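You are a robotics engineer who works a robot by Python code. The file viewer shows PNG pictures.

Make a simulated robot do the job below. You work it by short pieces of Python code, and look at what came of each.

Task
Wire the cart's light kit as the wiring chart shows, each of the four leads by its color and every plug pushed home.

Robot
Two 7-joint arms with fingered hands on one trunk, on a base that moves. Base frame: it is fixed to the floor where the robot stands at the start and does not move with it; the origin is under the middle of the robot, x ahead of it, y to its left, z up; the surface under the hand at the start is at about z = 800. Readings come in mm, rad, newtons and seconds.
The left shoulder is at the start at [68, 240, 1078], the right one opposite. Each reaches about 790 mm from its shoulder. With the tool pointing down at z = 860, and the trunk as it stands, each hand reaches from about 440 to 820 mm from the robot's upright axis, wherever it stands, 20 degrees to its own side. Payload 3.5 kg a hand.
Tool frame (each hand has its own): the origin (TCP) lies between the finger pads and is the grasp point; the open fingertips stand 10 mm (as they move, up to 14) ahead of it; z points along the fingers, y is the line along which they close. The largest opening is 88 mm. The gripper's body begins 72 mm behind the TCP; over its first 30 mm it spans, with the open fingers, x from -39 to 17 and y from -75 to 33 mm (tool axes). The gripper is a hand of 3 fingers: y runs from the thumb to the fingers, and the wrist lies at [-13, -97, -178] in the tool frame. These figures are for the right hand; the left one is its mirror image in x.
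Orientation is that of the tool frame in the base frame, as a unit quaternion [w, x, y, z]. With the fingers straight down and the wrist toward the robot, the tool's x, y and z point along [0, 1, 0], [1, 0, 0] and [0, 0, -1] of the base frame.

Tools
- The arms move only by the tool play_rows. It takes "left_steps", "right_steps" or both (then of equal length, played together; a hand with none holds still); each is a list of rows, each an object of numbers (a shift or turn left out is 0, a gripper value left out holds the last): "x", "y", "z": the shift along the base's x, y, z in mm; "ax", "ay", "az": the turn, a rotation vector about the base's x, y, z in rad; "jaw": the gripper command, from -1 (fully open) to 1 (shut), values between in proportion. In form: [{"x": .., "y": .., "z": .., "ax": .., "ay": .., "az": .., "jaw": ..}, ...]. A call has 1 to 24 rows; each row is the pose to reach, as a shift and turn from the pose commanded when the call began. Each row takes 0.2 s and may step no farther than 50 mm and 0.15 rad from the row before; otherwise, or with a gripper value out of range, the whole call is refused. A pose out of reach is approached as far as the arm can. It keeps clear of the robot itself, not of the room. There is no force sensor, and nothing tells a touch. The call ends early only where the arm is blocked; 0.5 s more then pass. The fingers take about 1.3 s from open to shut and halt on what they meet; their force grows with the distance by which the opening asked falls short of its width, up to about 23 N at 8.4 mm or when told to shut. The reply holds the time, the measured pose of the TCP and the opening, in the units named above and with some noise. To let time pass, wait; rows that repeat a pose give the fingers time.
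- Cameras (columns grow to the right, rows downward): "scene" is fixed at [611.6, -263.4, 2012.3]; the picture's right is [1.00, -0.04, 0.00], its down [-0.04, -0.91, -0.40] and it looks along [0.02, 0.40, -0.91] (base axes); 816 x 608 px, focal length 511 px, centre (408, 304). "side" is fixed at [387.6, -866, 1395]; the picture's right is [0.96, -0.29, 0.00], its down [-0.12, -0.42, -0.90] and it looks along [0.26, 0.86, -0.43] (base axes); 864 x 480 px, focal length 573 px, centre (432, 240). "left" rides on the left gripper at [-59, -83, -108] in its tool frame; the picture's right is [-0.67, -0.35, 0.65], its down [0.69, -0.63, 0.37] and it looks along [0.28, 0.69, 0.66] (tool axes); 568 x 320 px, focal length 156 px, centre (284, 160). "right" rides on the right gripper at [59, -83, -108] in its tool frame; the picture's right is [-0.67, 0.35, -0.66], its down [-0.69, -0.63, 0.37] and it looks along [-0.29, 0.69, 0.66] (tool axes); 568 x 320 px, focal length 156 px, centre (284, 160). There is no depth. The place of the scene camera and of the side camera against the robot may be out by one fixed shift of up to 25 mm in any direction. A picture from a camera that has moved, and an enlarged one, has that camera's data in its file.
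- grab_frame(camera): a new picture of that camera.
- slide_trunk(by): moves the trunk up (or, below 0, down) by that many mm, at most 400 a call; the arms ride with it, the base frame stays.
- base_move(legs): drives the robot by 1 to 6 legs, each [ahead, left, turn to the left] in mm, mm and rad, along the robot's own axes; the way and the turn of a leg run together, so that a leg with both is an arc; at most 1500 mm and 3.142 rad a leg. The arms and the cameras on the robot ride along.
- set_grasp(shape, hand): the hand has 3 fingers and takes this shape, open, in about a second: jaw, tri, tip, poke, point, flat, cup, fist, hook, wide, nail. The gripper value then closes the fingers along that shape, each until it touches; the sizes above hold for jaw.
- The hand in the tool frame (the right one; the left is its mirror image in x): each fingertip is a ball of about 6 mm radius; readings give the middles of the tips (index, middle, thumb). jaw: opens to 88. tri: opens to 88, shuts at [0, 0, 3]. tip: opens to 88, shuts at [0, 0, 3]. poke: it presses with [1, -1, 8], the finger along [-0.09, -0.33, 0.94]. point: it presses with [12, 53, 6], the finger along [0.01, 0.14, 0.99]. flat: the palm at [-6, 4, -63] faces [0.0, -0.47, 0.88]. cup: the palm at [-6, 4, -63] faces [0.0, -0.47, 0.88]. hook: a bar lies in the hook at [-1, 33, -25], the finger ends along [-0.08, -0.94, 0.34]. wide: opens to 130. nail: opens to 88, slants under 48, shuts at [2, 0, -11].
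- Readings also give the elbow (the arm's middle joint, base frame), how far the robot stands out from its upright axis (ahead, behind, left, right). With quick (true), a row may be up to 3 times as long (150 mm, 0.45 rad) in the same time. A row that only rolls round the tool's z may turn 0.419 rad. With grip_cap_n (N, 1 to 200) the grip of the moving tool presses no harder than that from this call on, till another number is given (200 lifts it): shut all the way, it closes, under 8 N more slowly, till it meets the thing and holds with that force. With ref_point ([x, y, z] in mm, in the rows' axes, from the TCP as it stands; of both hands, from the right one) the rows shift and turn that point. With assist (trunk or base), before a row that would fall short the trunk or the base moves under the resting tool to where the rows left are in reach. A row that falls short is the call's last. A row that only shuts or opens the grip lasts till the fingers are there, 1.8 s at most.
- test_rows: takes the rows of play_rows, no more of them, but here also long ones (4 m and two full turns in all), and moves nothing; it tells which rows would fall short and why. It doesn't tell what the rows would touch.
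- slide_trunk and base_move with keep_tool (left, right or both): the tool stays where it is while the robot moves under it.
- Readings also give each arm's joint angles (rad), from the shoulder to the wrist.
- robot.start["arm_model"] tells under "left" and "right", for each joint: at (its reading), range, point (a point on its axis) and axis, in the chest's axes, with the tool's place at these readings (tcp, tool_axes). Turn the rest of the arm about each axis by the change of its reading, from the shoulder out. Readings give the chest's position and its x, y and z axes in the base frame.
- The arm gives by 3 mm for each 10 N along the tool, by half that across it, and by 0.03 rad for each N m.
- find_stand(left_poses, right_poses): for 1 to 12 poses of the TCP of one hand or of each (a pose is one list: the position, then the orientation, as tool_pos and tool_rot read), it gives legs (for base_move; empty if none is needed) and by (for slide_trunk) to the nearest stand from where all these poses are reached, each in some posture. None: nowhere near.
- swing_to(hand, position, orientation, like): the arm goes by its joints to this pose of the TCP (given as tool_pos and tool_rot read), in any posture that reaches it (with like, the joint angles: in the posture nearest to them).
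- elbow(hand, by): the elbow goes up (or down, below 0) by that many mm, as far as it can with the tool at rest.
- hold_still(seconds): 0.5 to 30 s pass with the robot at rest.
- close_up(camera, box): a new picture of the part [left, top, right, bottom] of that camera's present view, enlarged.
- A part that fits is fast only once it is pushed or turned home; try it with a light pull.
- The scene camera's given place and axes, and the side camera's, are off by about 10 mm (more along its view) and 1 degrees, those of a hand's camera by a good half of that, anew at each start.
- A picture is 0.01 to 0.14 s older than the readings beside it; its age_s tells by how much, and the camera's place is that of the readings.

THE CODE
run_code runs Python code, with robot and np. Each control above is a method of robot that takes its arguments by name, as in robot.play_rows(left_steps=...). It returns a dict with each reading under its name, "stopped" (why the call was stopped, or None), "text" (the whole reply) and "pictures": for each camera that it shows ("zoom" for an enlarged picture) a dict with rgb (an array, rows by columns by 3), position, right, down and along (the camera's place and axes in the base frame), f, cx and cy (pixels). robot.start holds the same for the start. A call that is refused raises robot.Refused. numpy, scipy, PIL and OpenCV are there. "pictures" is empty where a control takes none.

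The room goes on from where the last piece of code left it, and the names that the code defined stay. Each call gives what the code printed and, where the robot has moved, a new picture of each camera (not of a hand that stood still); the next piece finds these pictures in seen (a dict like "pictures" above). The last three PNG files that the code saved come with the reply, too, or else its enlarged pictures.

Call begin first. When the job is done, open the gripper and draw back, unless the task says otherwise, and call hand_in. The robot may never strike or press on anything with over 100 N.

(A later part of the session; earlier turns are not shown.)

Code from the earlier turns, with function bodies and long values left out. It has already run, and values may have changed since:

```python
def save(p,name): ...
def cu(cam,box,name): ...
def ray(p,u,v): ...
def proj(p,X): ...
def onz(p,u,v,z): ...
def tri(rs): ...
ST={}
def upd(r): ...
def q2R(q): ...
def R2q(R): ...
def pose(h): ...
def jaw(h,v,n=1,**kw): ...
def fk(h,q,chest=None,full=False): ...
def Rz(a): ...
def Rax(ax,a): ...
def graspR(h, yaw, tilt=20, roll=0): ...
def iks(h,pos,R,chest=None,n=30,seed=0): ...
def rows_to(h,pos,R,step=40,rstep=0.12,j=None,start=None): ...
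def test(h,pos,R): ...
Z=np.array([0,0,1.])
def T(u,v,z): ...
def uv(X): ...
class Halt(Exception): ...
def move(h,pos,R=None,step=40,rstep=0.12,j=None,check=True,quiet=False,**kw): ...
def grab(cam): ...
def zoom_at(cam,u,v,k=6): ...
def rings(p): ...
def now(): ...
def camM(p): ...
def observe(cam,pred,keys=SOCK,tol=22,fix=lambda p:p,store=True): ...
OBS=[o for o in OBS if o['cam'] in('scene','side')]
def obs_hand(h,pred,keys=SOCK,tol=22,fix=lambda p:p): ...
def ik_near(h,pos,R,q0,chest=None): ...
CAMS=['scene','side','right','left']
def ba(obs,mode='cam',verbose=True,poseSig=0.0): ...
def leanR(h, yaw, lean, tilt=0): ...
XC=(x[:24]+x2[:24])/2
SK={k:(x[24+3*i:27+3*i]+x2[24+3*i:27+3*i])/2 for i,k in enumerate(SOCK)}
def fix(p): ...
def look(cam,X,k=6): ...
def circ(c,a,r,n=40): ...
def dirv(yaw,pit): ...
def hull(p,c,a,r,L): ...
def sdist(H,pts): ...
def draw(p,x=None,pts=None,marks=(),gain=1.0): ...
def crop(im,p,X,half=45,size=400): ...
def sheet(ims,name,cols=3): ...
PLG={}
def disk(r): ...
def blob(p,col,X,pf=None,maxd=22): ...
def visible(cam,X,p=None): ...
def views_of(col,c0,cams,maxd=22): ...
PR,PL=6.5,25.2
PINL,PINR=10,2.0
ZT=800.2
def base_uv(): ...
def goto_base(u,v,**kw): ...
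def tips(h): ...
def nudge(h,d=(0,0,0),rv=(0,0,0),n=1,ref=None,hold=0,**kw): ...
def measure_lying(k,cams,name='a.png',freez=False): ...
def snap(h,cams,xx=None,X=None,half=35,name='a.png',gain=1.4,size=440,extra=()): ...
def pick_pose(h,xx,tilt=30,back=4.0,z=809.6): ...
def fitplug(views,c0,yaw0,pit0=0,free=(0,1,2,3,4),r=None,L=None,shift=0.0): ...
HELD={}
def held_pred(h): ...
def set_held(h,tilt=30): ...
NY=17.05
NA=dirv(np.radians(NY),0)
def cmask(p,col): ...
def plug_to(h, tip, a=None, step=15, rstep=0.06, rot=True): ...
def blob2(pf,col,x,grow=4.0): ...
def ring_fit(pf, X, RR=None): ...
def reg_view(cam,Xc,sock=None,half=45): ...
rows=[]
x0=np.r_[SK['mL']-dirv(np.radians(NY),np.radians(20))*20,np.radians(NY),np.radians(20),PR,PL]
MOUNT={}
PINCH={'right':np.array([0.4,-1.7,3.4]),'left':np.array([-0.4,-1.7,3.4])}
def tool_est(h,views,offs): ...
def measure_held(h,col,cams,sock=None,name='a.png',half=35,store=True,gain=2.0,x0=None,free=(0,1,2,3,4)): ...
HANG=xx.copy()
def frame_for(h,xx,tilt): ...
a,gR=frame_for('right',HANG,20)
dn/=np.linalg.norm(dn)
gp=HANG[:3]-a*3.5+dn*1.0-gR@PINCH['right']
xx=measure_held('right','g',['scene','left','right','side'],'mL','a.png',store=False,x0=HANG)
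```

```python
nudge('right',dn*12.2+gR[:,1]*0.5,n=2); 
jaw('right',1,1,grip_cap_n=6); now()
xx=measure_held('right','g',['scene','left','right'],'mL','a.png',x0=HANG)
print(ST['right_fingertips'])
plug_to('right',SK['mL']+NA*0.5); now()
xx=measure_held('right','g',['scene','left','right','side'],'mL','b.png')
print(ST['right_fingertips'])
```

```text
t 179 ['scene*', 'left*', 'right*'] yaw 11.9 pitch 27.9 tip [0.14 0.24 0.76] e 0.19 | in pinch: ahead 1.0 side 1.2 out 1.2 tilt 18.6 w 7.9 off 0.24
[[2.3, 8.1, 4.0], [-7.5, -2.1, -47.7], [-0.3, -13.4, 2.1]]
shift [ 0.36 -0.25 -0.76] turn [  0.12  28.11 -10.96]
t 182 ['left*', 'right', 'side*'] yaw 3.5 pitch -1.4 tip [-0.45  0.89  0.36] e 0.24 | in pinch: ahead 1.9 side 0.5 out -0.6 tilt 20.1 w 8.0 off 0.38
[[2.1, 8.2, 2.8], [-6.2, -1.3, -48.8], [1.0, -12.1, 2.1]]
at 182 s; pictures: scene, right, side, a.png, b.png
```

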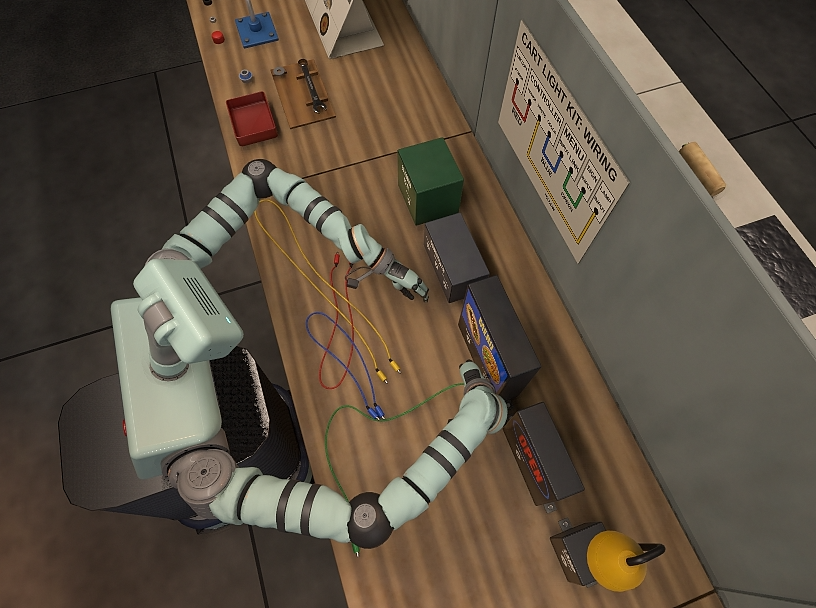

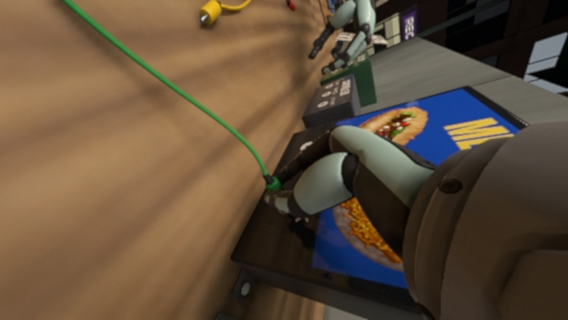

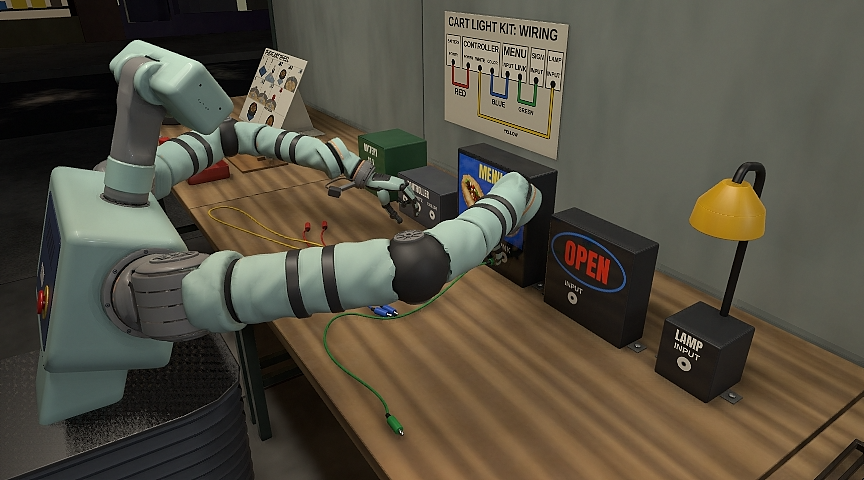

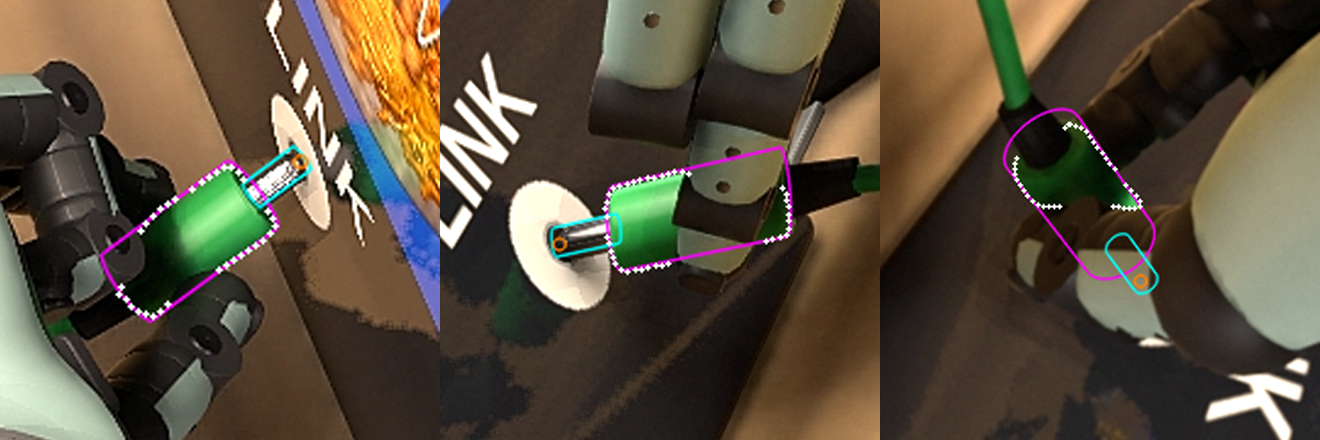

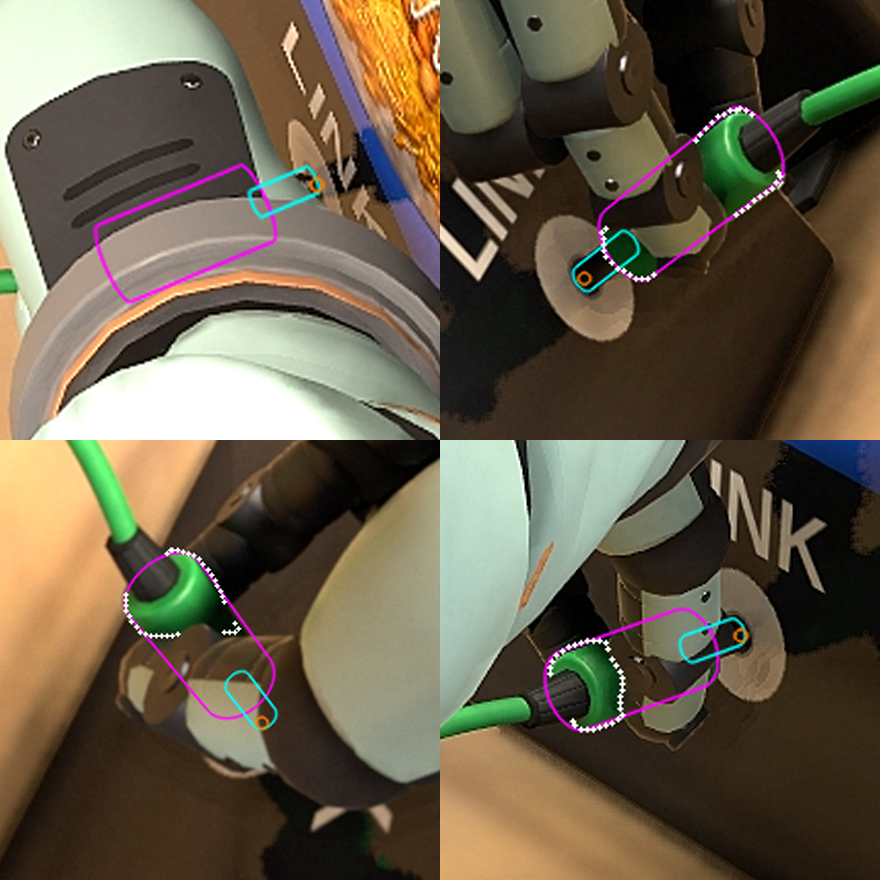

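```python
plug_to('right',SK['mL']+NA*0.3)
nudge('right',NA*3,n=2,grip_cap_n=10); now()
xx=measure_held('right','g',['left','right','side'],'mL','a.png'); print(uv(pose('right')[0]),ST['right_fingertips'])
if abs(np.degrees(xx[4]))<7 and abs(np.degrees(xx[3])-NY)<7:
    nudge('right',NA*3,n=2); now()
    xx=measure_held('right','g',['left','right','side'],'mL','b.png'); print(uv(pose('right')[0]),ST['right_fingertips'])
```

```text
shift [ 0.75 -0.89 -0.36] turn [-0.01 -1.44 -3.52]
t 185 ['left*', 'right*', 'side*'] yaw -3.5 pitch 1.8 tip [1.6  1.11 0.02] e 0.21 | in pinch: ahead 1.3 side 0.9 out -0.2 tilt 18.1 w 4.8 off 0.29
[ 767.37 -178.05  845.9 ] [[1.4, 8.2, 3.9], [-7.2, -2.1, -49.4], [1.6, -11.5, 1.9]]
t 186 ['left*', 'right', 'side*'] yaw -0.7 pitch 5.0 tip [3.2  0.47 1.19] e 0.22 | in pinch: ahead 0.5 side 0.7 out -0.3 tilt 14.7 w 5.3 off 0.17
[ 770.48 -180.17  847.2 ] [[2.0, 6.7, 4.0], [-7.2, -2.1, -49.4], [2.1, -12.4, 1.3]]
at 186 s; pictures: scene, right, side, a.png, b.png
```

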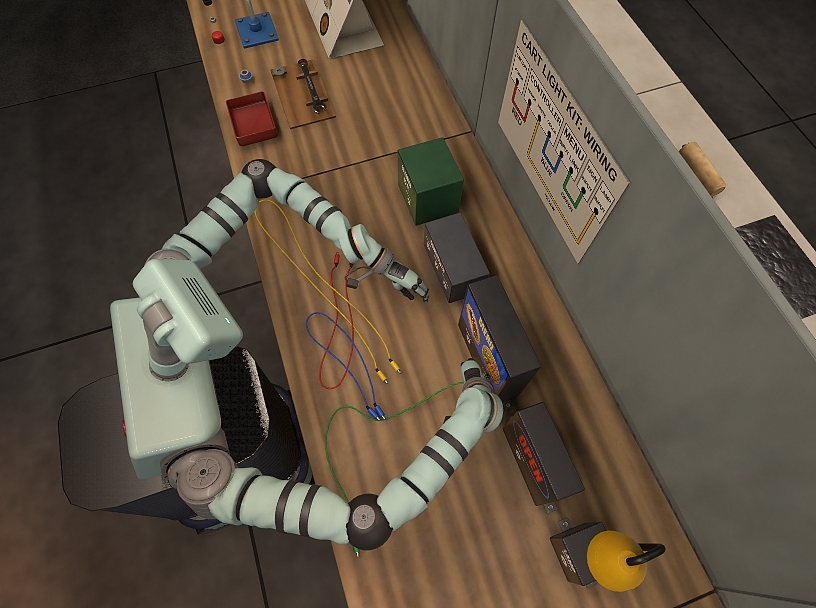

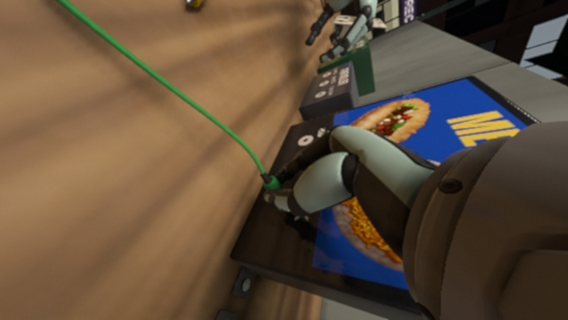

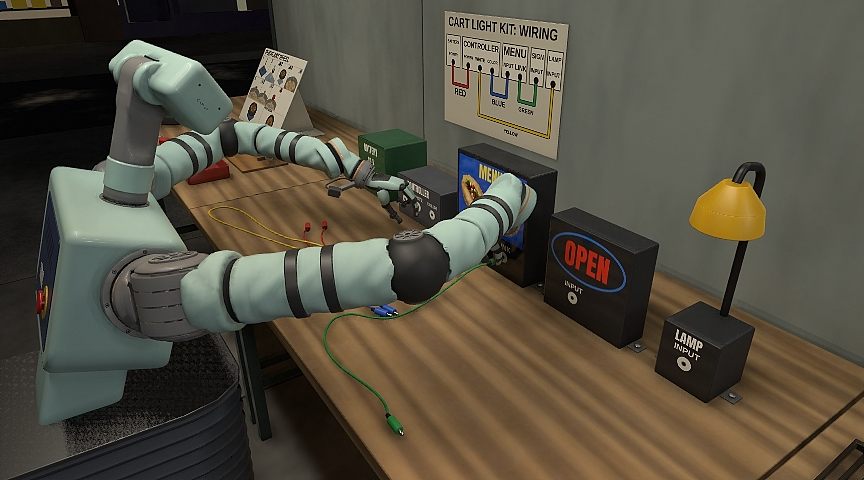

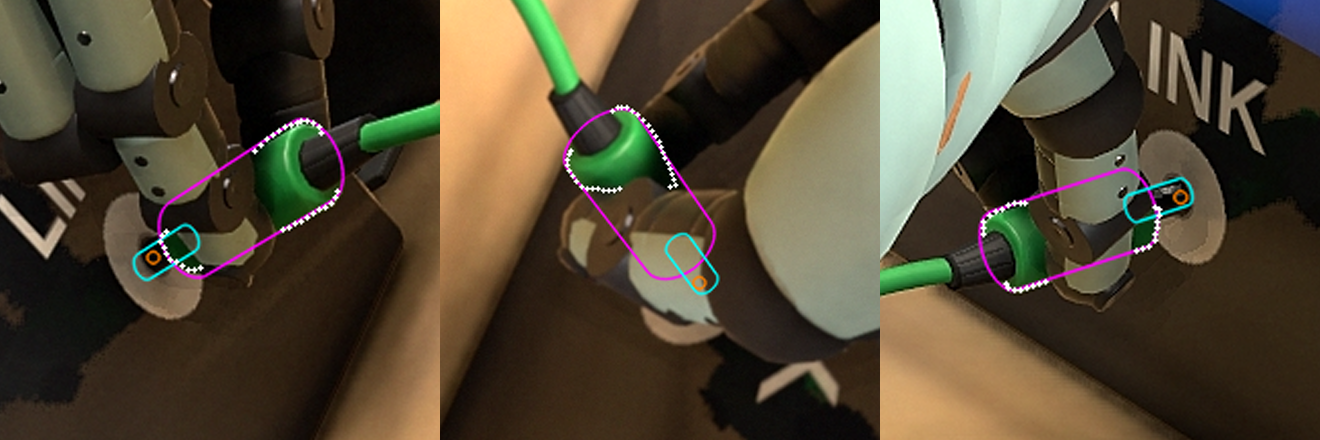

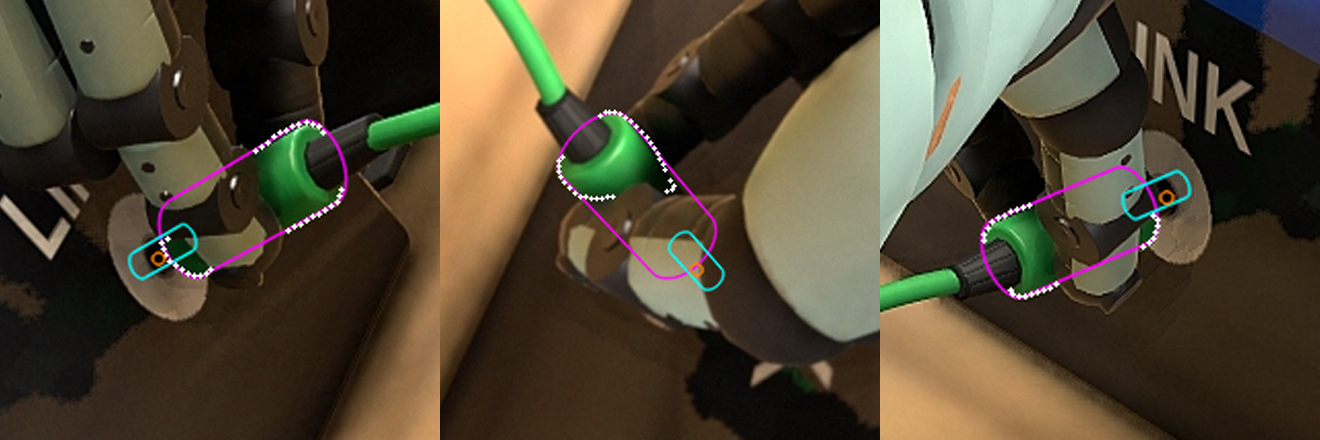

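```python
def push_step(h,col,sock,cams,d,name,cap=None,gain=0.8):
    x=held_pred(h); e=x[:3]-SK[sock]; lat=e-NA*(e@NA)
    kw={} if cap is None else dict(grip_cap_n=cap)
    nudge(h,NA*d-lat*gain,n=2,**kw); now()
    xx=measure_held(h,col,cams,sock,name); print('    tcp',uv(pose(h)[0]),'tips',ST[h+'_fingertips'][0],ST[h+'_fingertips'][2],'centre',uv(xx[:3]-SK[sock]))
    return xx
for i,nm in enumerate(['a.png','b.png','c.png']):
    xx=push_step('right','g','mL',['left','right','side'],2.5,nm,cap=14 if i==0 else None)
    if abs(np.degrees(xx[4]))>9 or abs(np.degrees(xx[3])-NY)>9 or measure_held.d@measure_held.dn>2.5: break
```

```text
t 188 ['left*', 'right', 'side*'] yaw 1.4 pitch 2.9 tip [5.   0.83 0.44] e 0.22 | in pinch: ahead -0.2 side 0.4 out -0.4 tilt 16.9 w 5.3 off 0.36
    tcp [ 772.85 -179.97  847.3 ] tips [0.4, 6.0, 4.5] [1.4, -12.2, 2.1] centre [-17.56   0.39  -0.69]
t 189 ['left', 'right', 'side*'] yaw 1.0 pitch 0.7 tip [7.62 0.31 0.59] e 0.22 | in pinch: ahead 0.3 side 0.3 out -0.6 tilt 19.1 w 5.3 off 0.52
    tcp [ 775.18 -181.22  845.6 ] tips [0.4, 6.0, 4.5] [1.4, -12.2, 2.1] centre [-14.97   0.02   0.33]
t 190 ['left', 'right', 'side*'] yaw 1.4 pitch -0.4 tip [8.74 0.14 0.08] e 0.20 | in pinch: ahead 0.3 side 0.2 out -0.4 tilt 20.1 w 5.4 off 0.73
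    tcp [ 776.91 -181.02  849.6 ] tips [0.4, 6.0, 4.5] [1.4, -12.2, 2.1] centre [-13.85  -0.31   0.24]
at 190 s; pictures: scene, right, side, a.png, b.png, c.png
```

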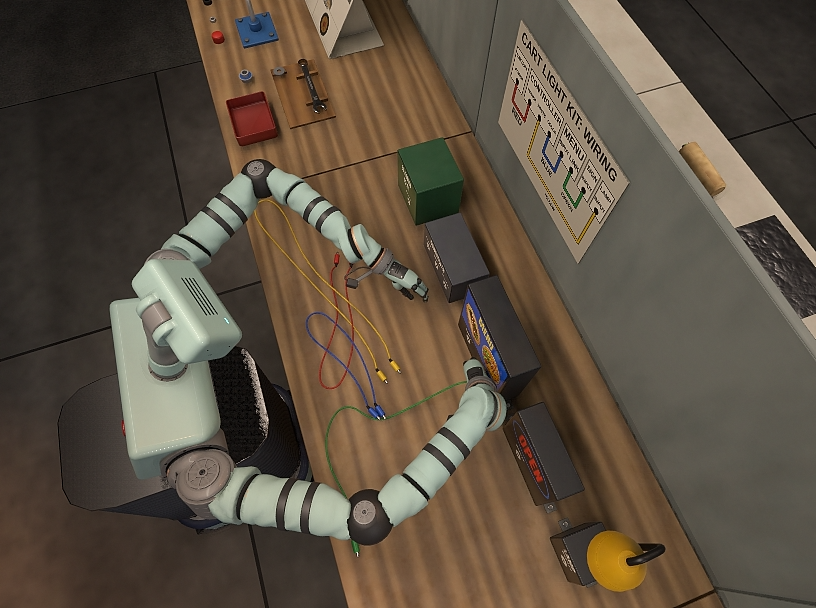

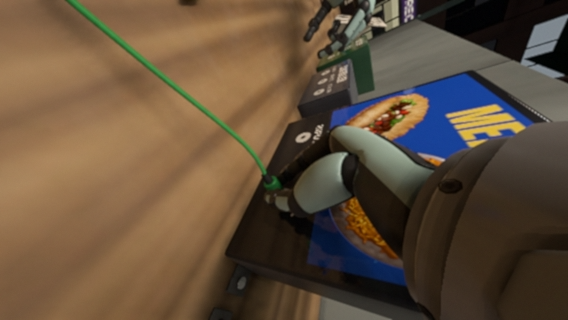

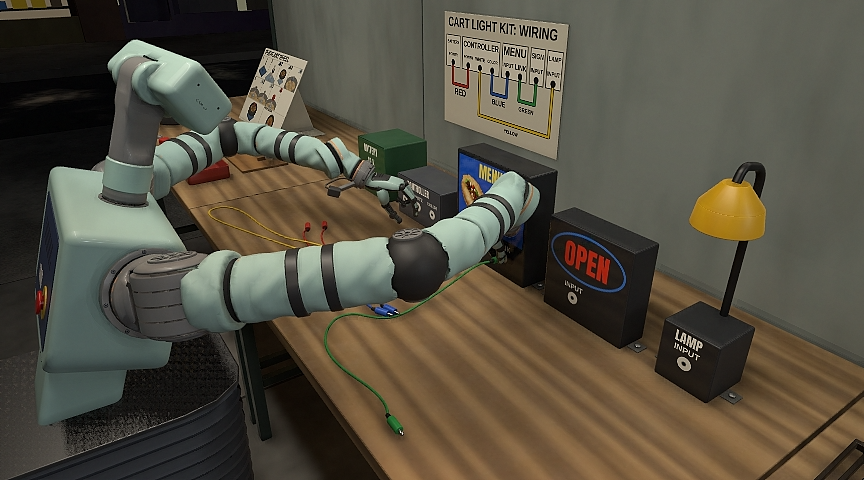

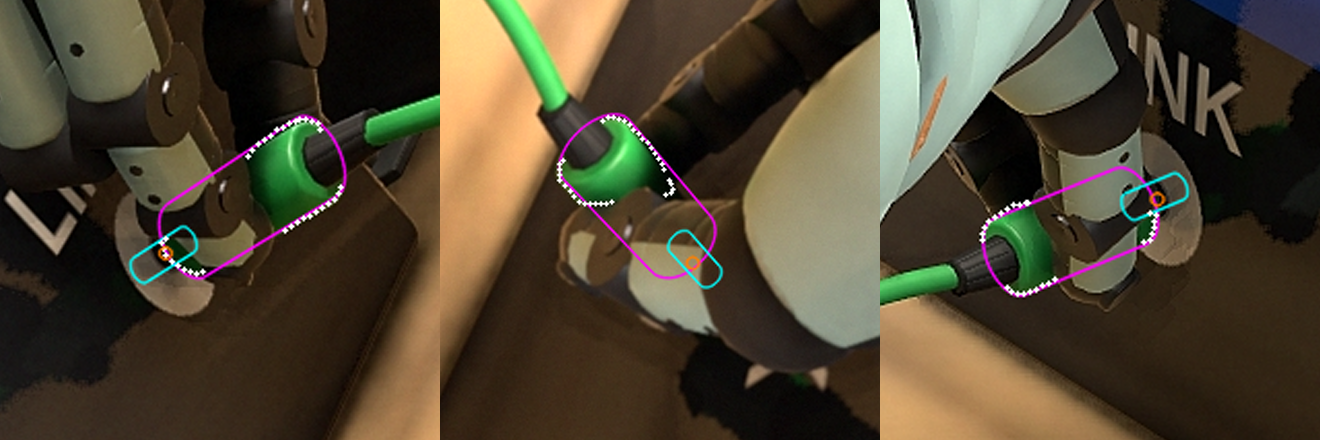

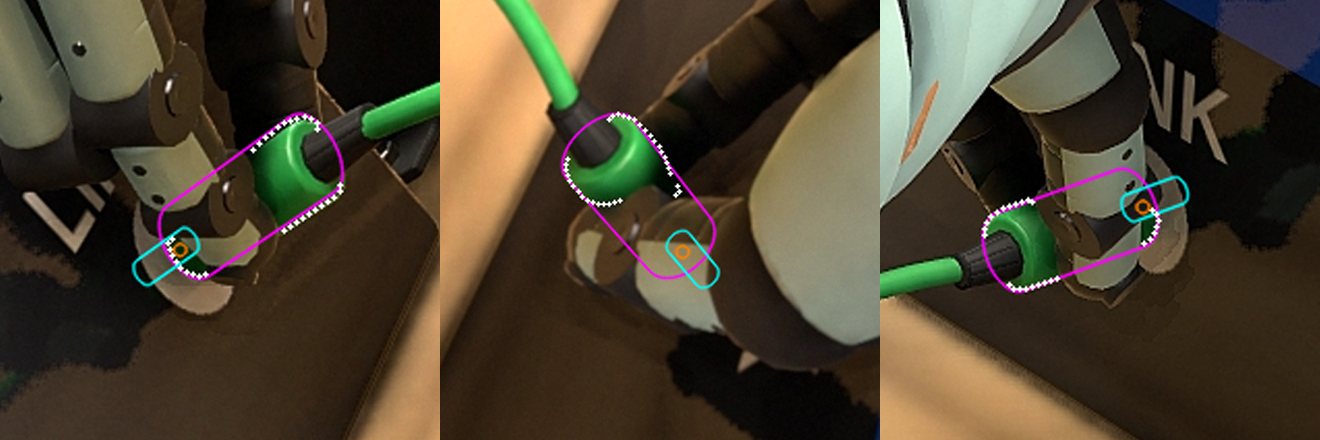

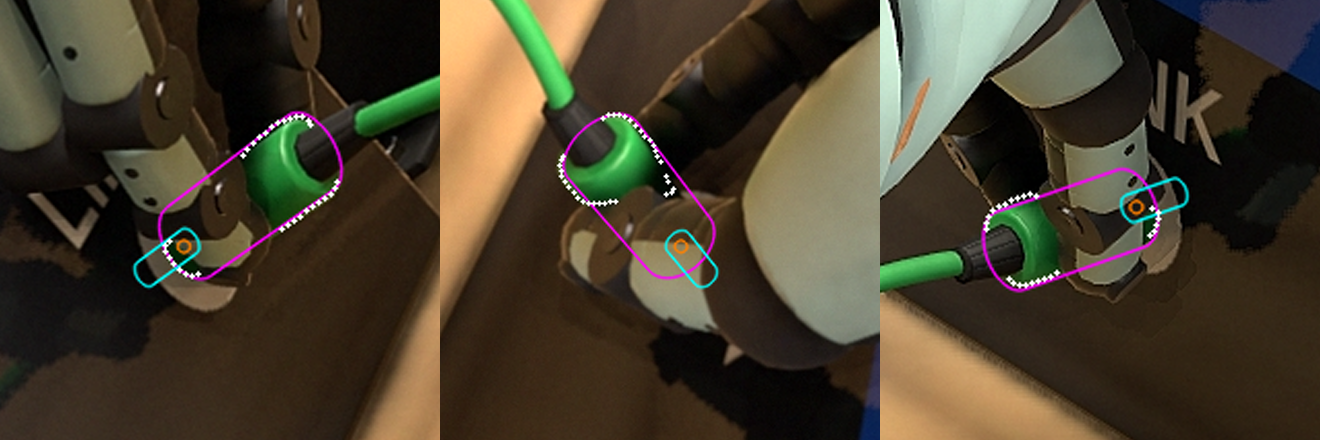

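```python
xx=push_step('right','g','mL',['left','right','side'],1.8,None,gain=0)
xx=push_step('right','g','mL',['left','right','side'],1.8,'a.png',gain=0)
print(ST['right_fingertips'])
nudge('right',-NA*1.5,n=1)
jaw('right',0.3,2)
nudge('right',-NA*25+Z*20,n=3); nudge('right',-NA*40+Z*25,n=3); now()
def home_x(sock): return np.r_[SK[sock]-NA*PL/2,np.radians(NY),0,PR,PL]
xx=measure_held('right','g',['scene','left','right','side'],'mL','b.png',store=False,x0=home_x('mL'),half=25)
```

```text
t 191 ['left', 'right', 'side*'] yaw 0.9 pitch 0.2 tip [8.94 0.43 0.74] e 0.21 | in pinch: ahead -1.0 side -0.2 out -0.1 tilt 19.5 w 5.6 off 0.4
    tcp [ 777.12 -180.36  848.3 ] tips [1.5, 7.1, 3.4] [1.8, -12.2, 3.1] centre [-13.66   0.16   0.67]
t 192 ['left', 'right', 'side*'] yaw 2.4 pitch -0.9 tip [9.17 1.22 0.18] e 0.25 | in pinch: ahead -3.0 side 0.2 out 0.3 tilt 20.5 w 5.9 off 0.62
    tcp [ 779.82 -180.78  848.1 ] tips [1.5, 7.1, 3.4] [2.6, -12.1, 2.4] centre [-13.41   0.36   0.52]
[[1.5, 7.1, 3.4], [-7.2, -2.1, -49.4], [2.6, -12.1, 2.4]]
t 198 ['scene*', 'left*', 'right*', 'side*'] yaw 0.7 pitch -0.1 tip [9.29 0.47 0.36] e 0.17 | in pinch: ahead 61.9 side 3.3 out 45.3 tilt 20.1 w 31.9 off 0.37
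at 198 s; pictures: scene, right, side, a.png, b.png
```

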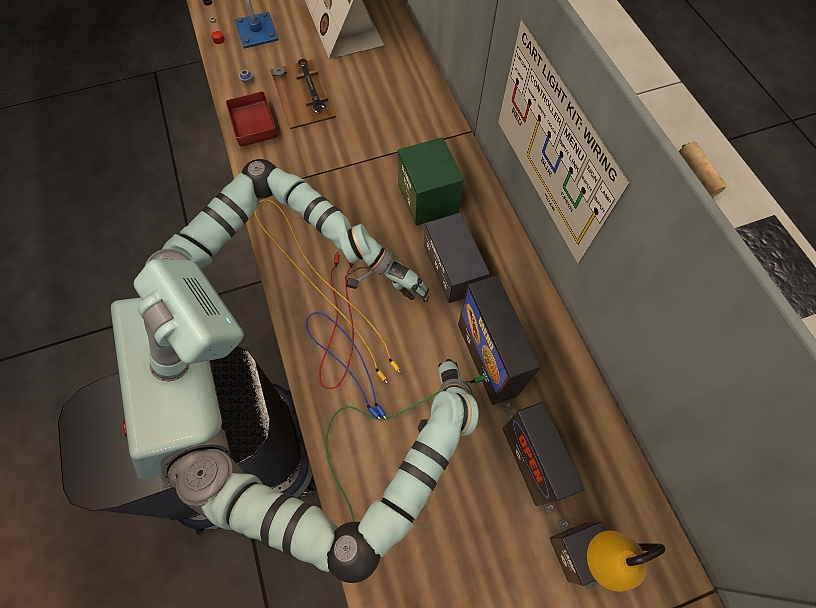

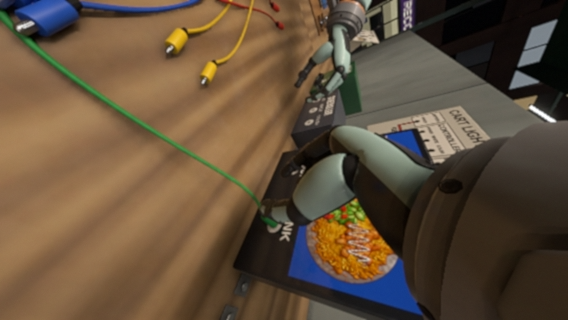

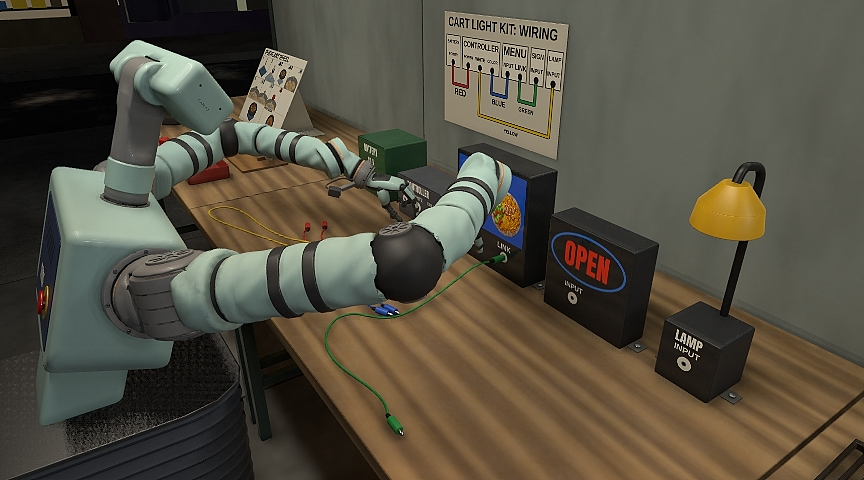

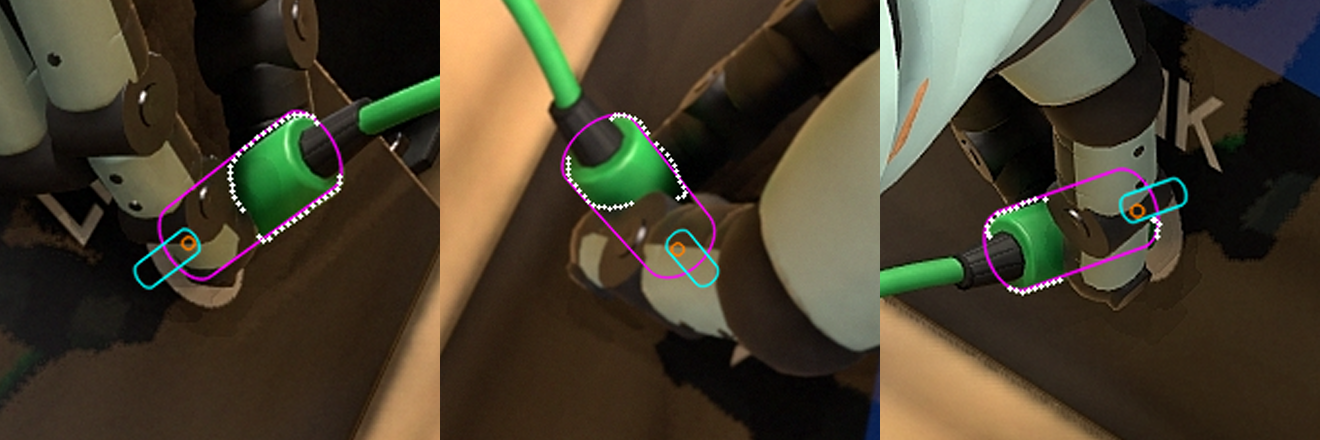

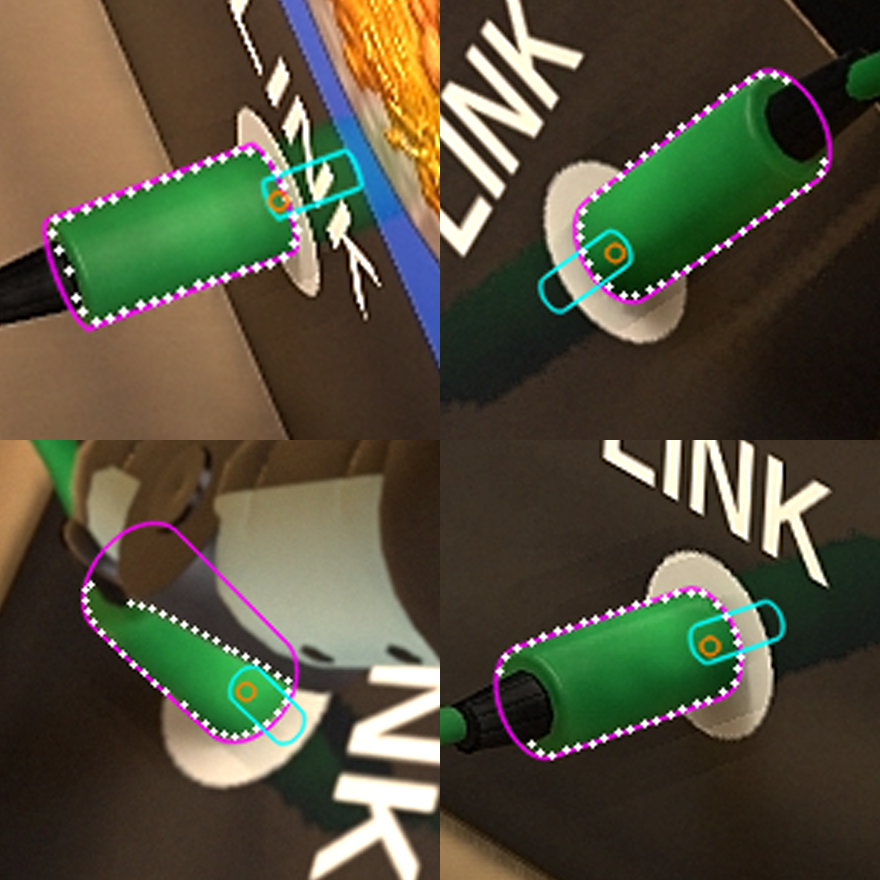

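```python
def closelook(X,cams,name='a.png',half=22,gain=1.8,size=520):
    ims=[]
    for c in cams:
        z=reg_view(c,X,None,half)
        if z is not None: ims.append(crop(draw(z,gain=gain),z,X,half,size))
    sheet(ims,name,len(ims) if len(ims)<4 else 2)
closelook(SK['mL']-NA*10,['scene','left','side'])
zs=[reg_view(c,SK['mL']-NA*8,'mL') for c in ['scene','left','side']]
vs=[(z,blob2(z,'g',home_x('mL'),2)) for z in zs]
xf,e=fitplug(vs,home_x('mL')[:3],np.radians(NY),0,free=(0,1,2,3,4,5,6)); print(uv(xf[:3]-SK['mL']),xf[5:],e)
```

```text
[-12.96   0.22   0.5 ] [ 6.61 24.61] 0.1605242596920734
at 198 s; pictures: a.png
```

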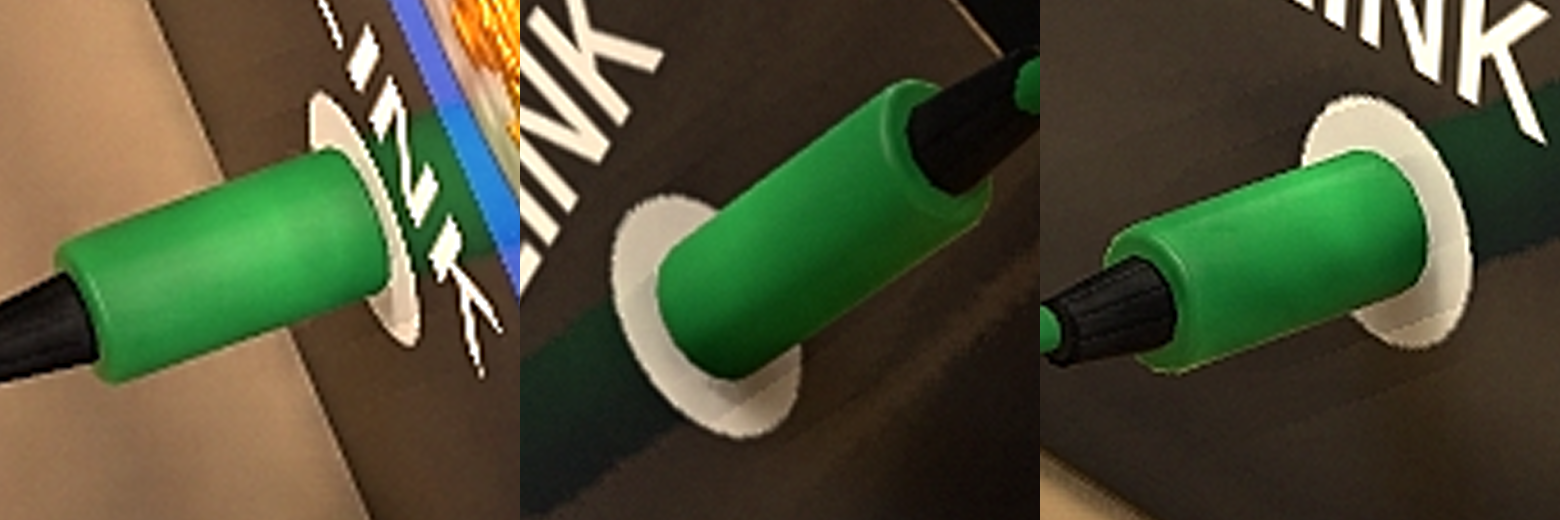

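```python
def rollR(h,R,deg):
    # turn about the plug axis so that the thumb side goes down by deg
    a=np.cross(R[:,1],Z); a/=np.linalg.norm(a); return Rax(a,deg)@R
def pick_pose(h,xx,tilt=30,ahead=3.0,roll=4,dz=0):
    R=rollR(h,graspR(h,np.degrees(xx[3]),tilt),roll)
    c=xx[:3]-dirv(xx[3],0)*ahead; c[2]=ZT+PR+dz
    return c-R@PINCH[h],R
move('left',T(700,-20,890),leanR('left',-45,25))
move('right',T(600,-420,920),graspR('right',17.3-60,25))
goto_base(0,125); now()
PLG['g1']=measure_lying('g1',['scene','side','right'])
gp,gR=pick_pose('right',PLG['g1']); print(gR@np.array([0,-12,0]))
jaw('right',0.4,1)
move('right',gp+Z*70,gR)
move('right',gp+Z*10,gR,step=20); now(); print(ST['right_joint angles'])
xx=measure_held('right','g',['scene','side','right'],None,'a.png',store=False,x0=PLG['g1'],free=(0,1,3))
```

```text
left at uv [701.91 -17.63 886.2 ] err [ 1.91  2.37 -3.8 ] ang 0.3 w 27.5
right at uv [ 598.76 -422.78  922.2 ] err [-1.24 -2.78  2.2 ] ang 0.3 w 31.9
base (array([ -0.44, 129.07]), 0.302) None
   scene [ 398.06 -418.    806.7 ] -92.0 0.1
   side [ 398.62 -420.15  806.7 ] -93.4 0.14
g1 [ 398.22 -418.54  806.7 ] -91.4 0.25
[-11.51  -3.28  -0.84]
right at uv [ 399.48 -416.96  878.7 ] err [-0.32 -2.73 -1.26] ang 0.4 w 25.8
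right at uv [ 399.98 -413.66  820.6 ] err [0.18 0.57 0.64] ang 0.4 w 25.8
[1.906, 2.47, -1.89, 2.374, 0.981, -0.956, 0.862]
t 207 ['scene', 'side', 'right'] yaw -92.1 pitch 0.0 tip [ 397.19 -441.83  806.7 ] e 0.15 | in pinch: ahead 4.5 side -1.3 out 11.0 tilt 30.0 w 25.8 off 0.82
at 207 s; pictures: scene, right, left, side, a.png
```

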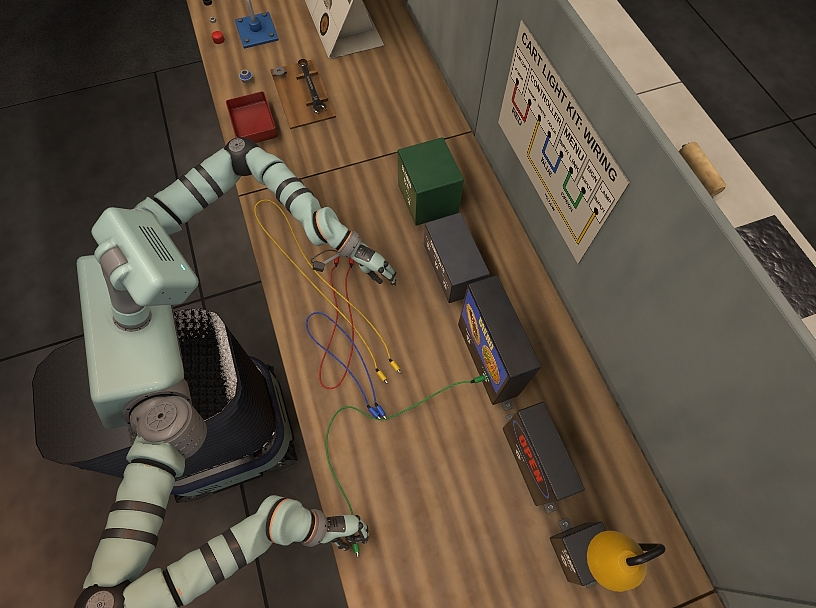

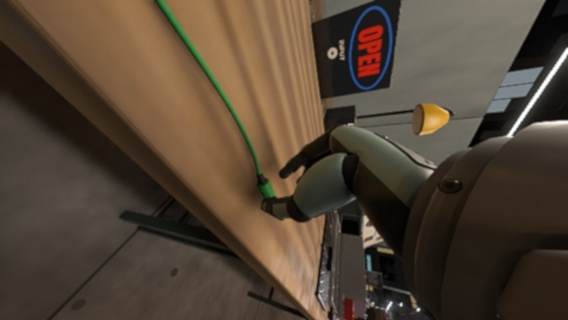

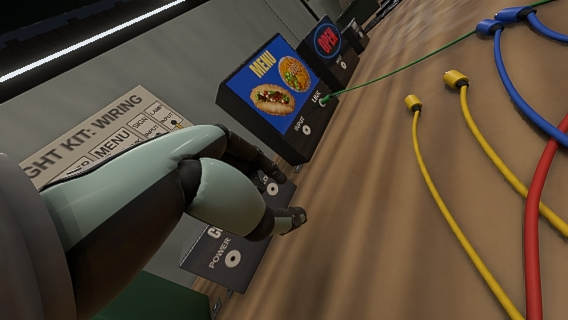

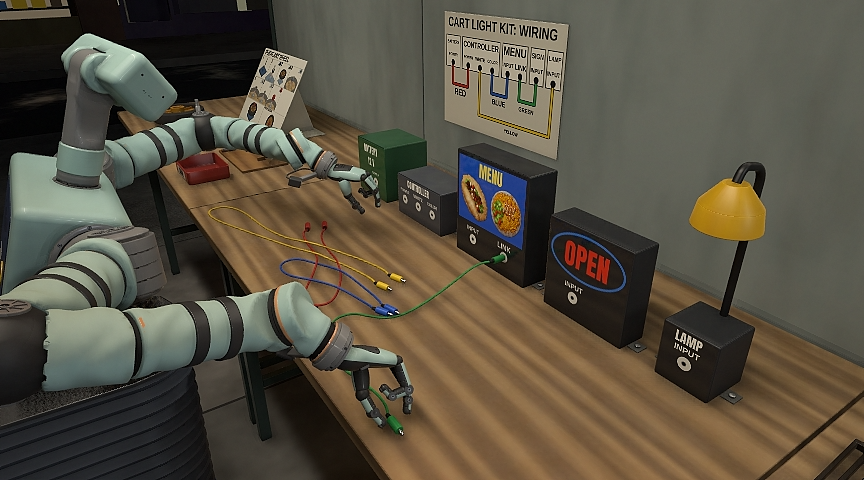

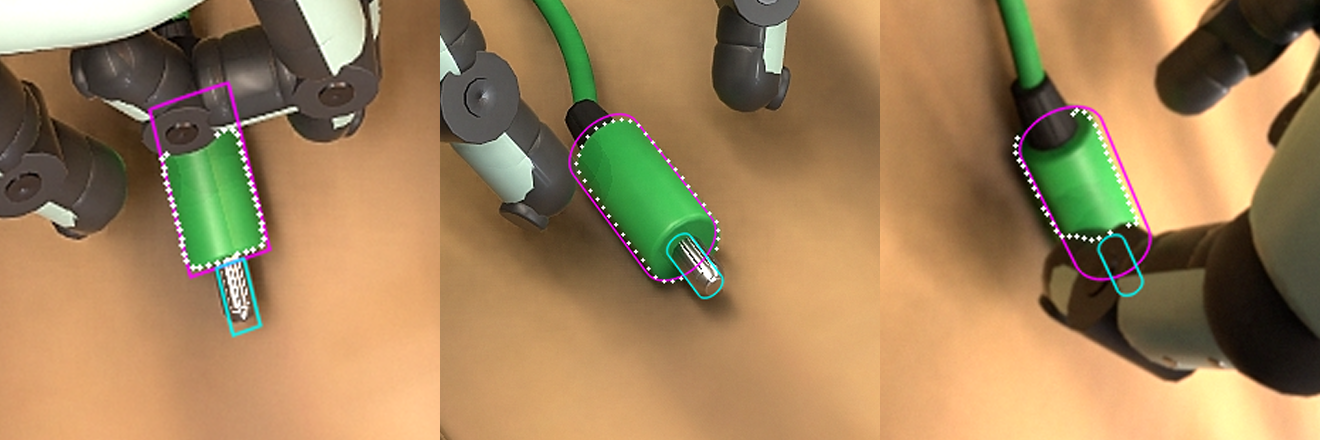

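```python
def descend_close(h,xx,ahead=3.5,press=1.0,cap=5):
    d=measure_held.d-dirv(xx[3],0)*ahead
    f0=np.array(ST[h+'_fingertips'])
    nudge(h,d+Z*3,n=2); nudge(h,-Z*(3+press),n=2); now()
    print('down',uv(pose(h)[0]),[uv(t)[2].round(1) for t in tips(h)[[0,2]]],(np.array(ST[h+'_fingertips'])-f0)[[0,2]].ravel())
    jaw(h,1,1,grip_cap_n=cap); now()
    print('shut',uv(pose(h)[0]),[uv(t)[2].round(1) for t in tips(h)[[0,2]]],ST[h+'_fingertips'])
descend_close('right',xx)
x1=measure_held('right','g',['scene','side','right'],None,'a.png',x0=xx)
nudge('right',Z*24,n=3); now()
x1=measure_held('right','g',['scene','side','right'],None,'b.png'); print(ST['right_fingertips'])
```

```text
down [ 398.35 -411.16  810.3 ] [np.float64(809.3), np.float64(807.7)] [ 0.   0.   0.   0.4  0.5 -1.2]
shut [ 398.04 -411.17  810.1 ] [np.float64(807.1), np.float64(807.7)] [[0.5, 9.4, 3.8], [-7.2, -3.3, -44.7], [-2.5, -11.9, 3.4]]
t 211 ['scene', 'side', 'right'] yaw -90.5 pitch -0.6 tip [ 397.32 -441.59  805.67] e 0.16 | in pinch: ahead 5.8 side 1.7 out 0.5 tilt 30.7 w 4.6 off 0.66
t 213 ['scene', 'side', 'right'] yaw -93.0 pitch 1.2 tip [ 396.09 -441.92  828.71] e 0.15 | in pinch: ahead 5.3 side 1.6 out 0.8 tilt 28.8 w 4.4 off 0.61
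[[0.0, 8.9, 3.9], [-6.8, -3.0, -45.2], [-0.9, -11.1, 3.8]]
at 213 s; pictures: scene, right, side, a.png, b.png
```

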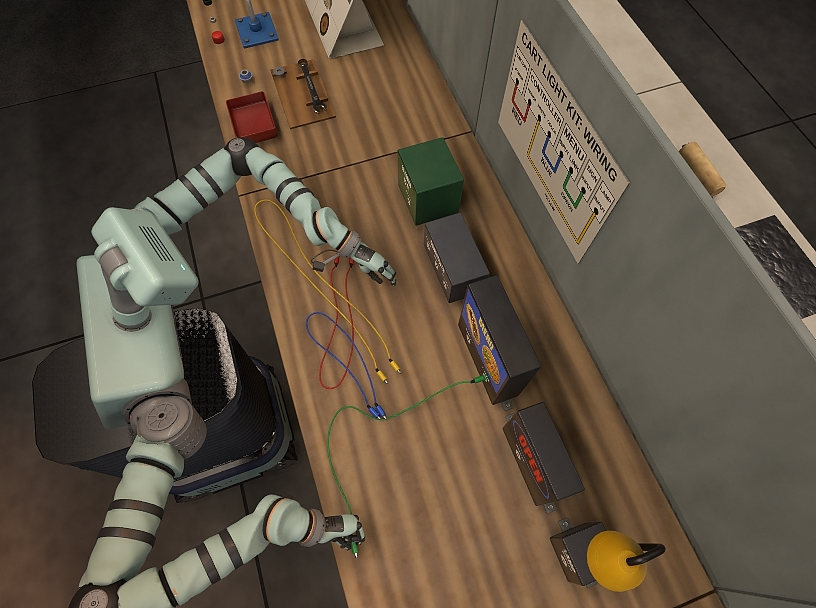

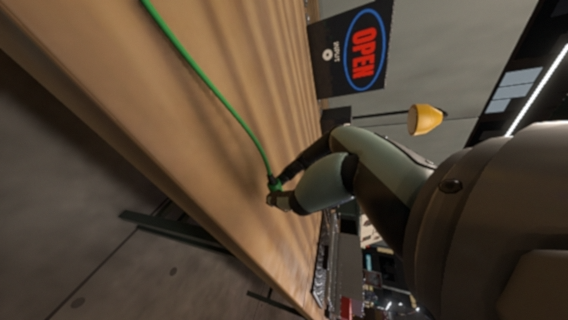

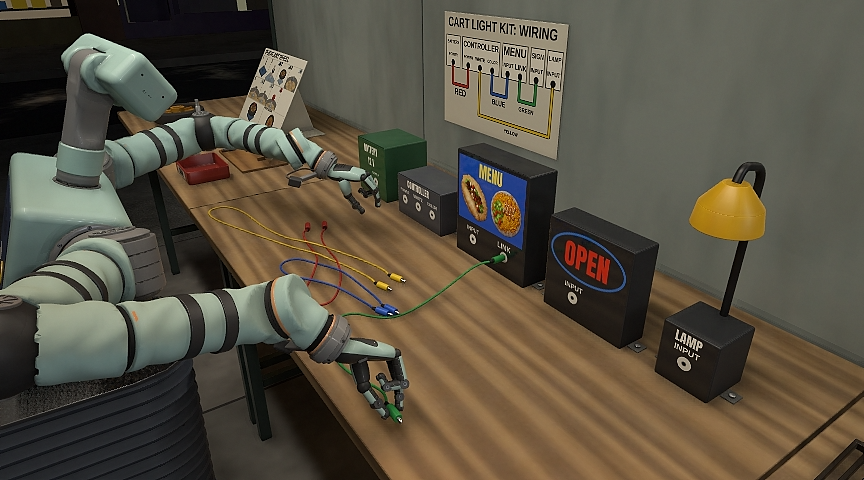

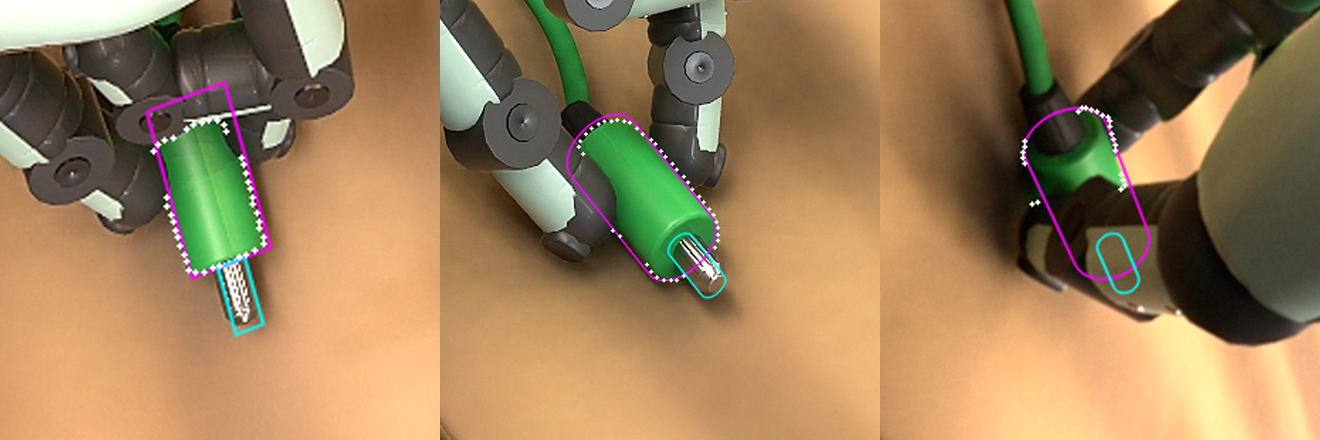

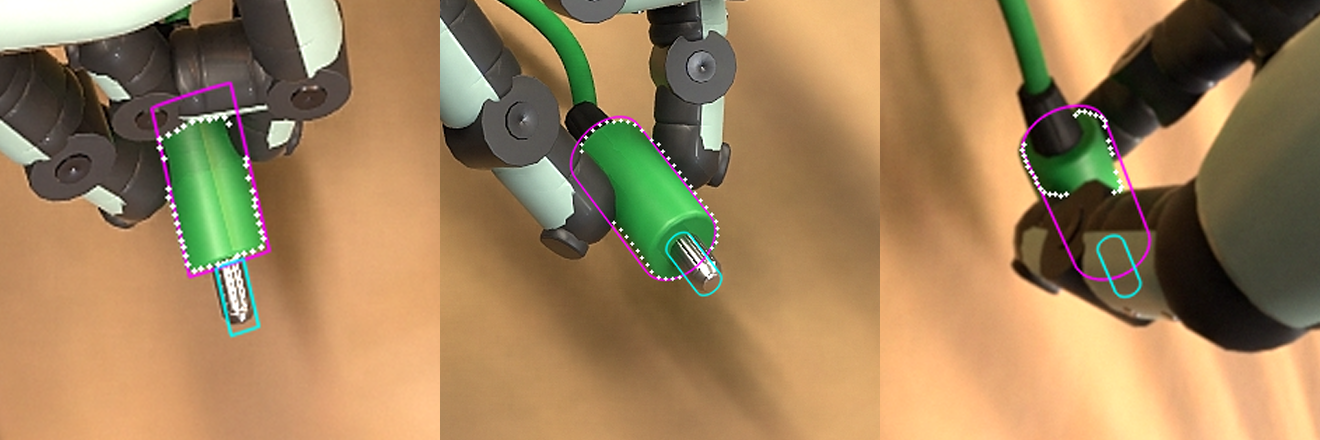

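```python
move('right',T(540,-330,865),graspR('right',17.3-50,30),step=30,rstep=0.1,grip_cap_n=4)
goto_base(55,-100)
print(uv(pose('left')[0]),uv(pose('right')[0]))
move('right',T(700,-390,860),graspR('right',NY,30),step=30,rstep=0.1)
plug_to('right',SK['sI']-NA*22,rot=False); now(); print(ST['right_joint angles'])
xx=measure_held('right','g',['scene','left','right','side'],'sI','a.png')
```

```text
right at uv [ 540.31 -330.    863.6 ] err [ 0.31 -0.   -1.4 ] ang 0.3 w 4.8
base (array([ 55.38, -98.63]), 0.295) None
[ 704.89 -120.05  887.4 ] [ 594.68 -558.3   862.9 ]
right at uv [ 700.5  -390.37  860.1 ] err [ 0.5  -0.37  0.1 ] ang 0.2 w 2.8
shift [ 38.35  24.21 -11.68] turn [0. 0. 0.]
[1.831, 1.372, -1.513, 1.442, 2.571, -0.89, -1.333]
t 222 ['scene*', 'left*', 'right*'] yaw 3.0 pitch 2.4 tip [-20.77   2.73  -0.41] e 0.16 | in pinch: ahead 6.5 side 0.8 out 1.1 tilt 27.7 w 2.8 off 0.26
at 222 s; pictures: scene, right, left, side, a.png
```

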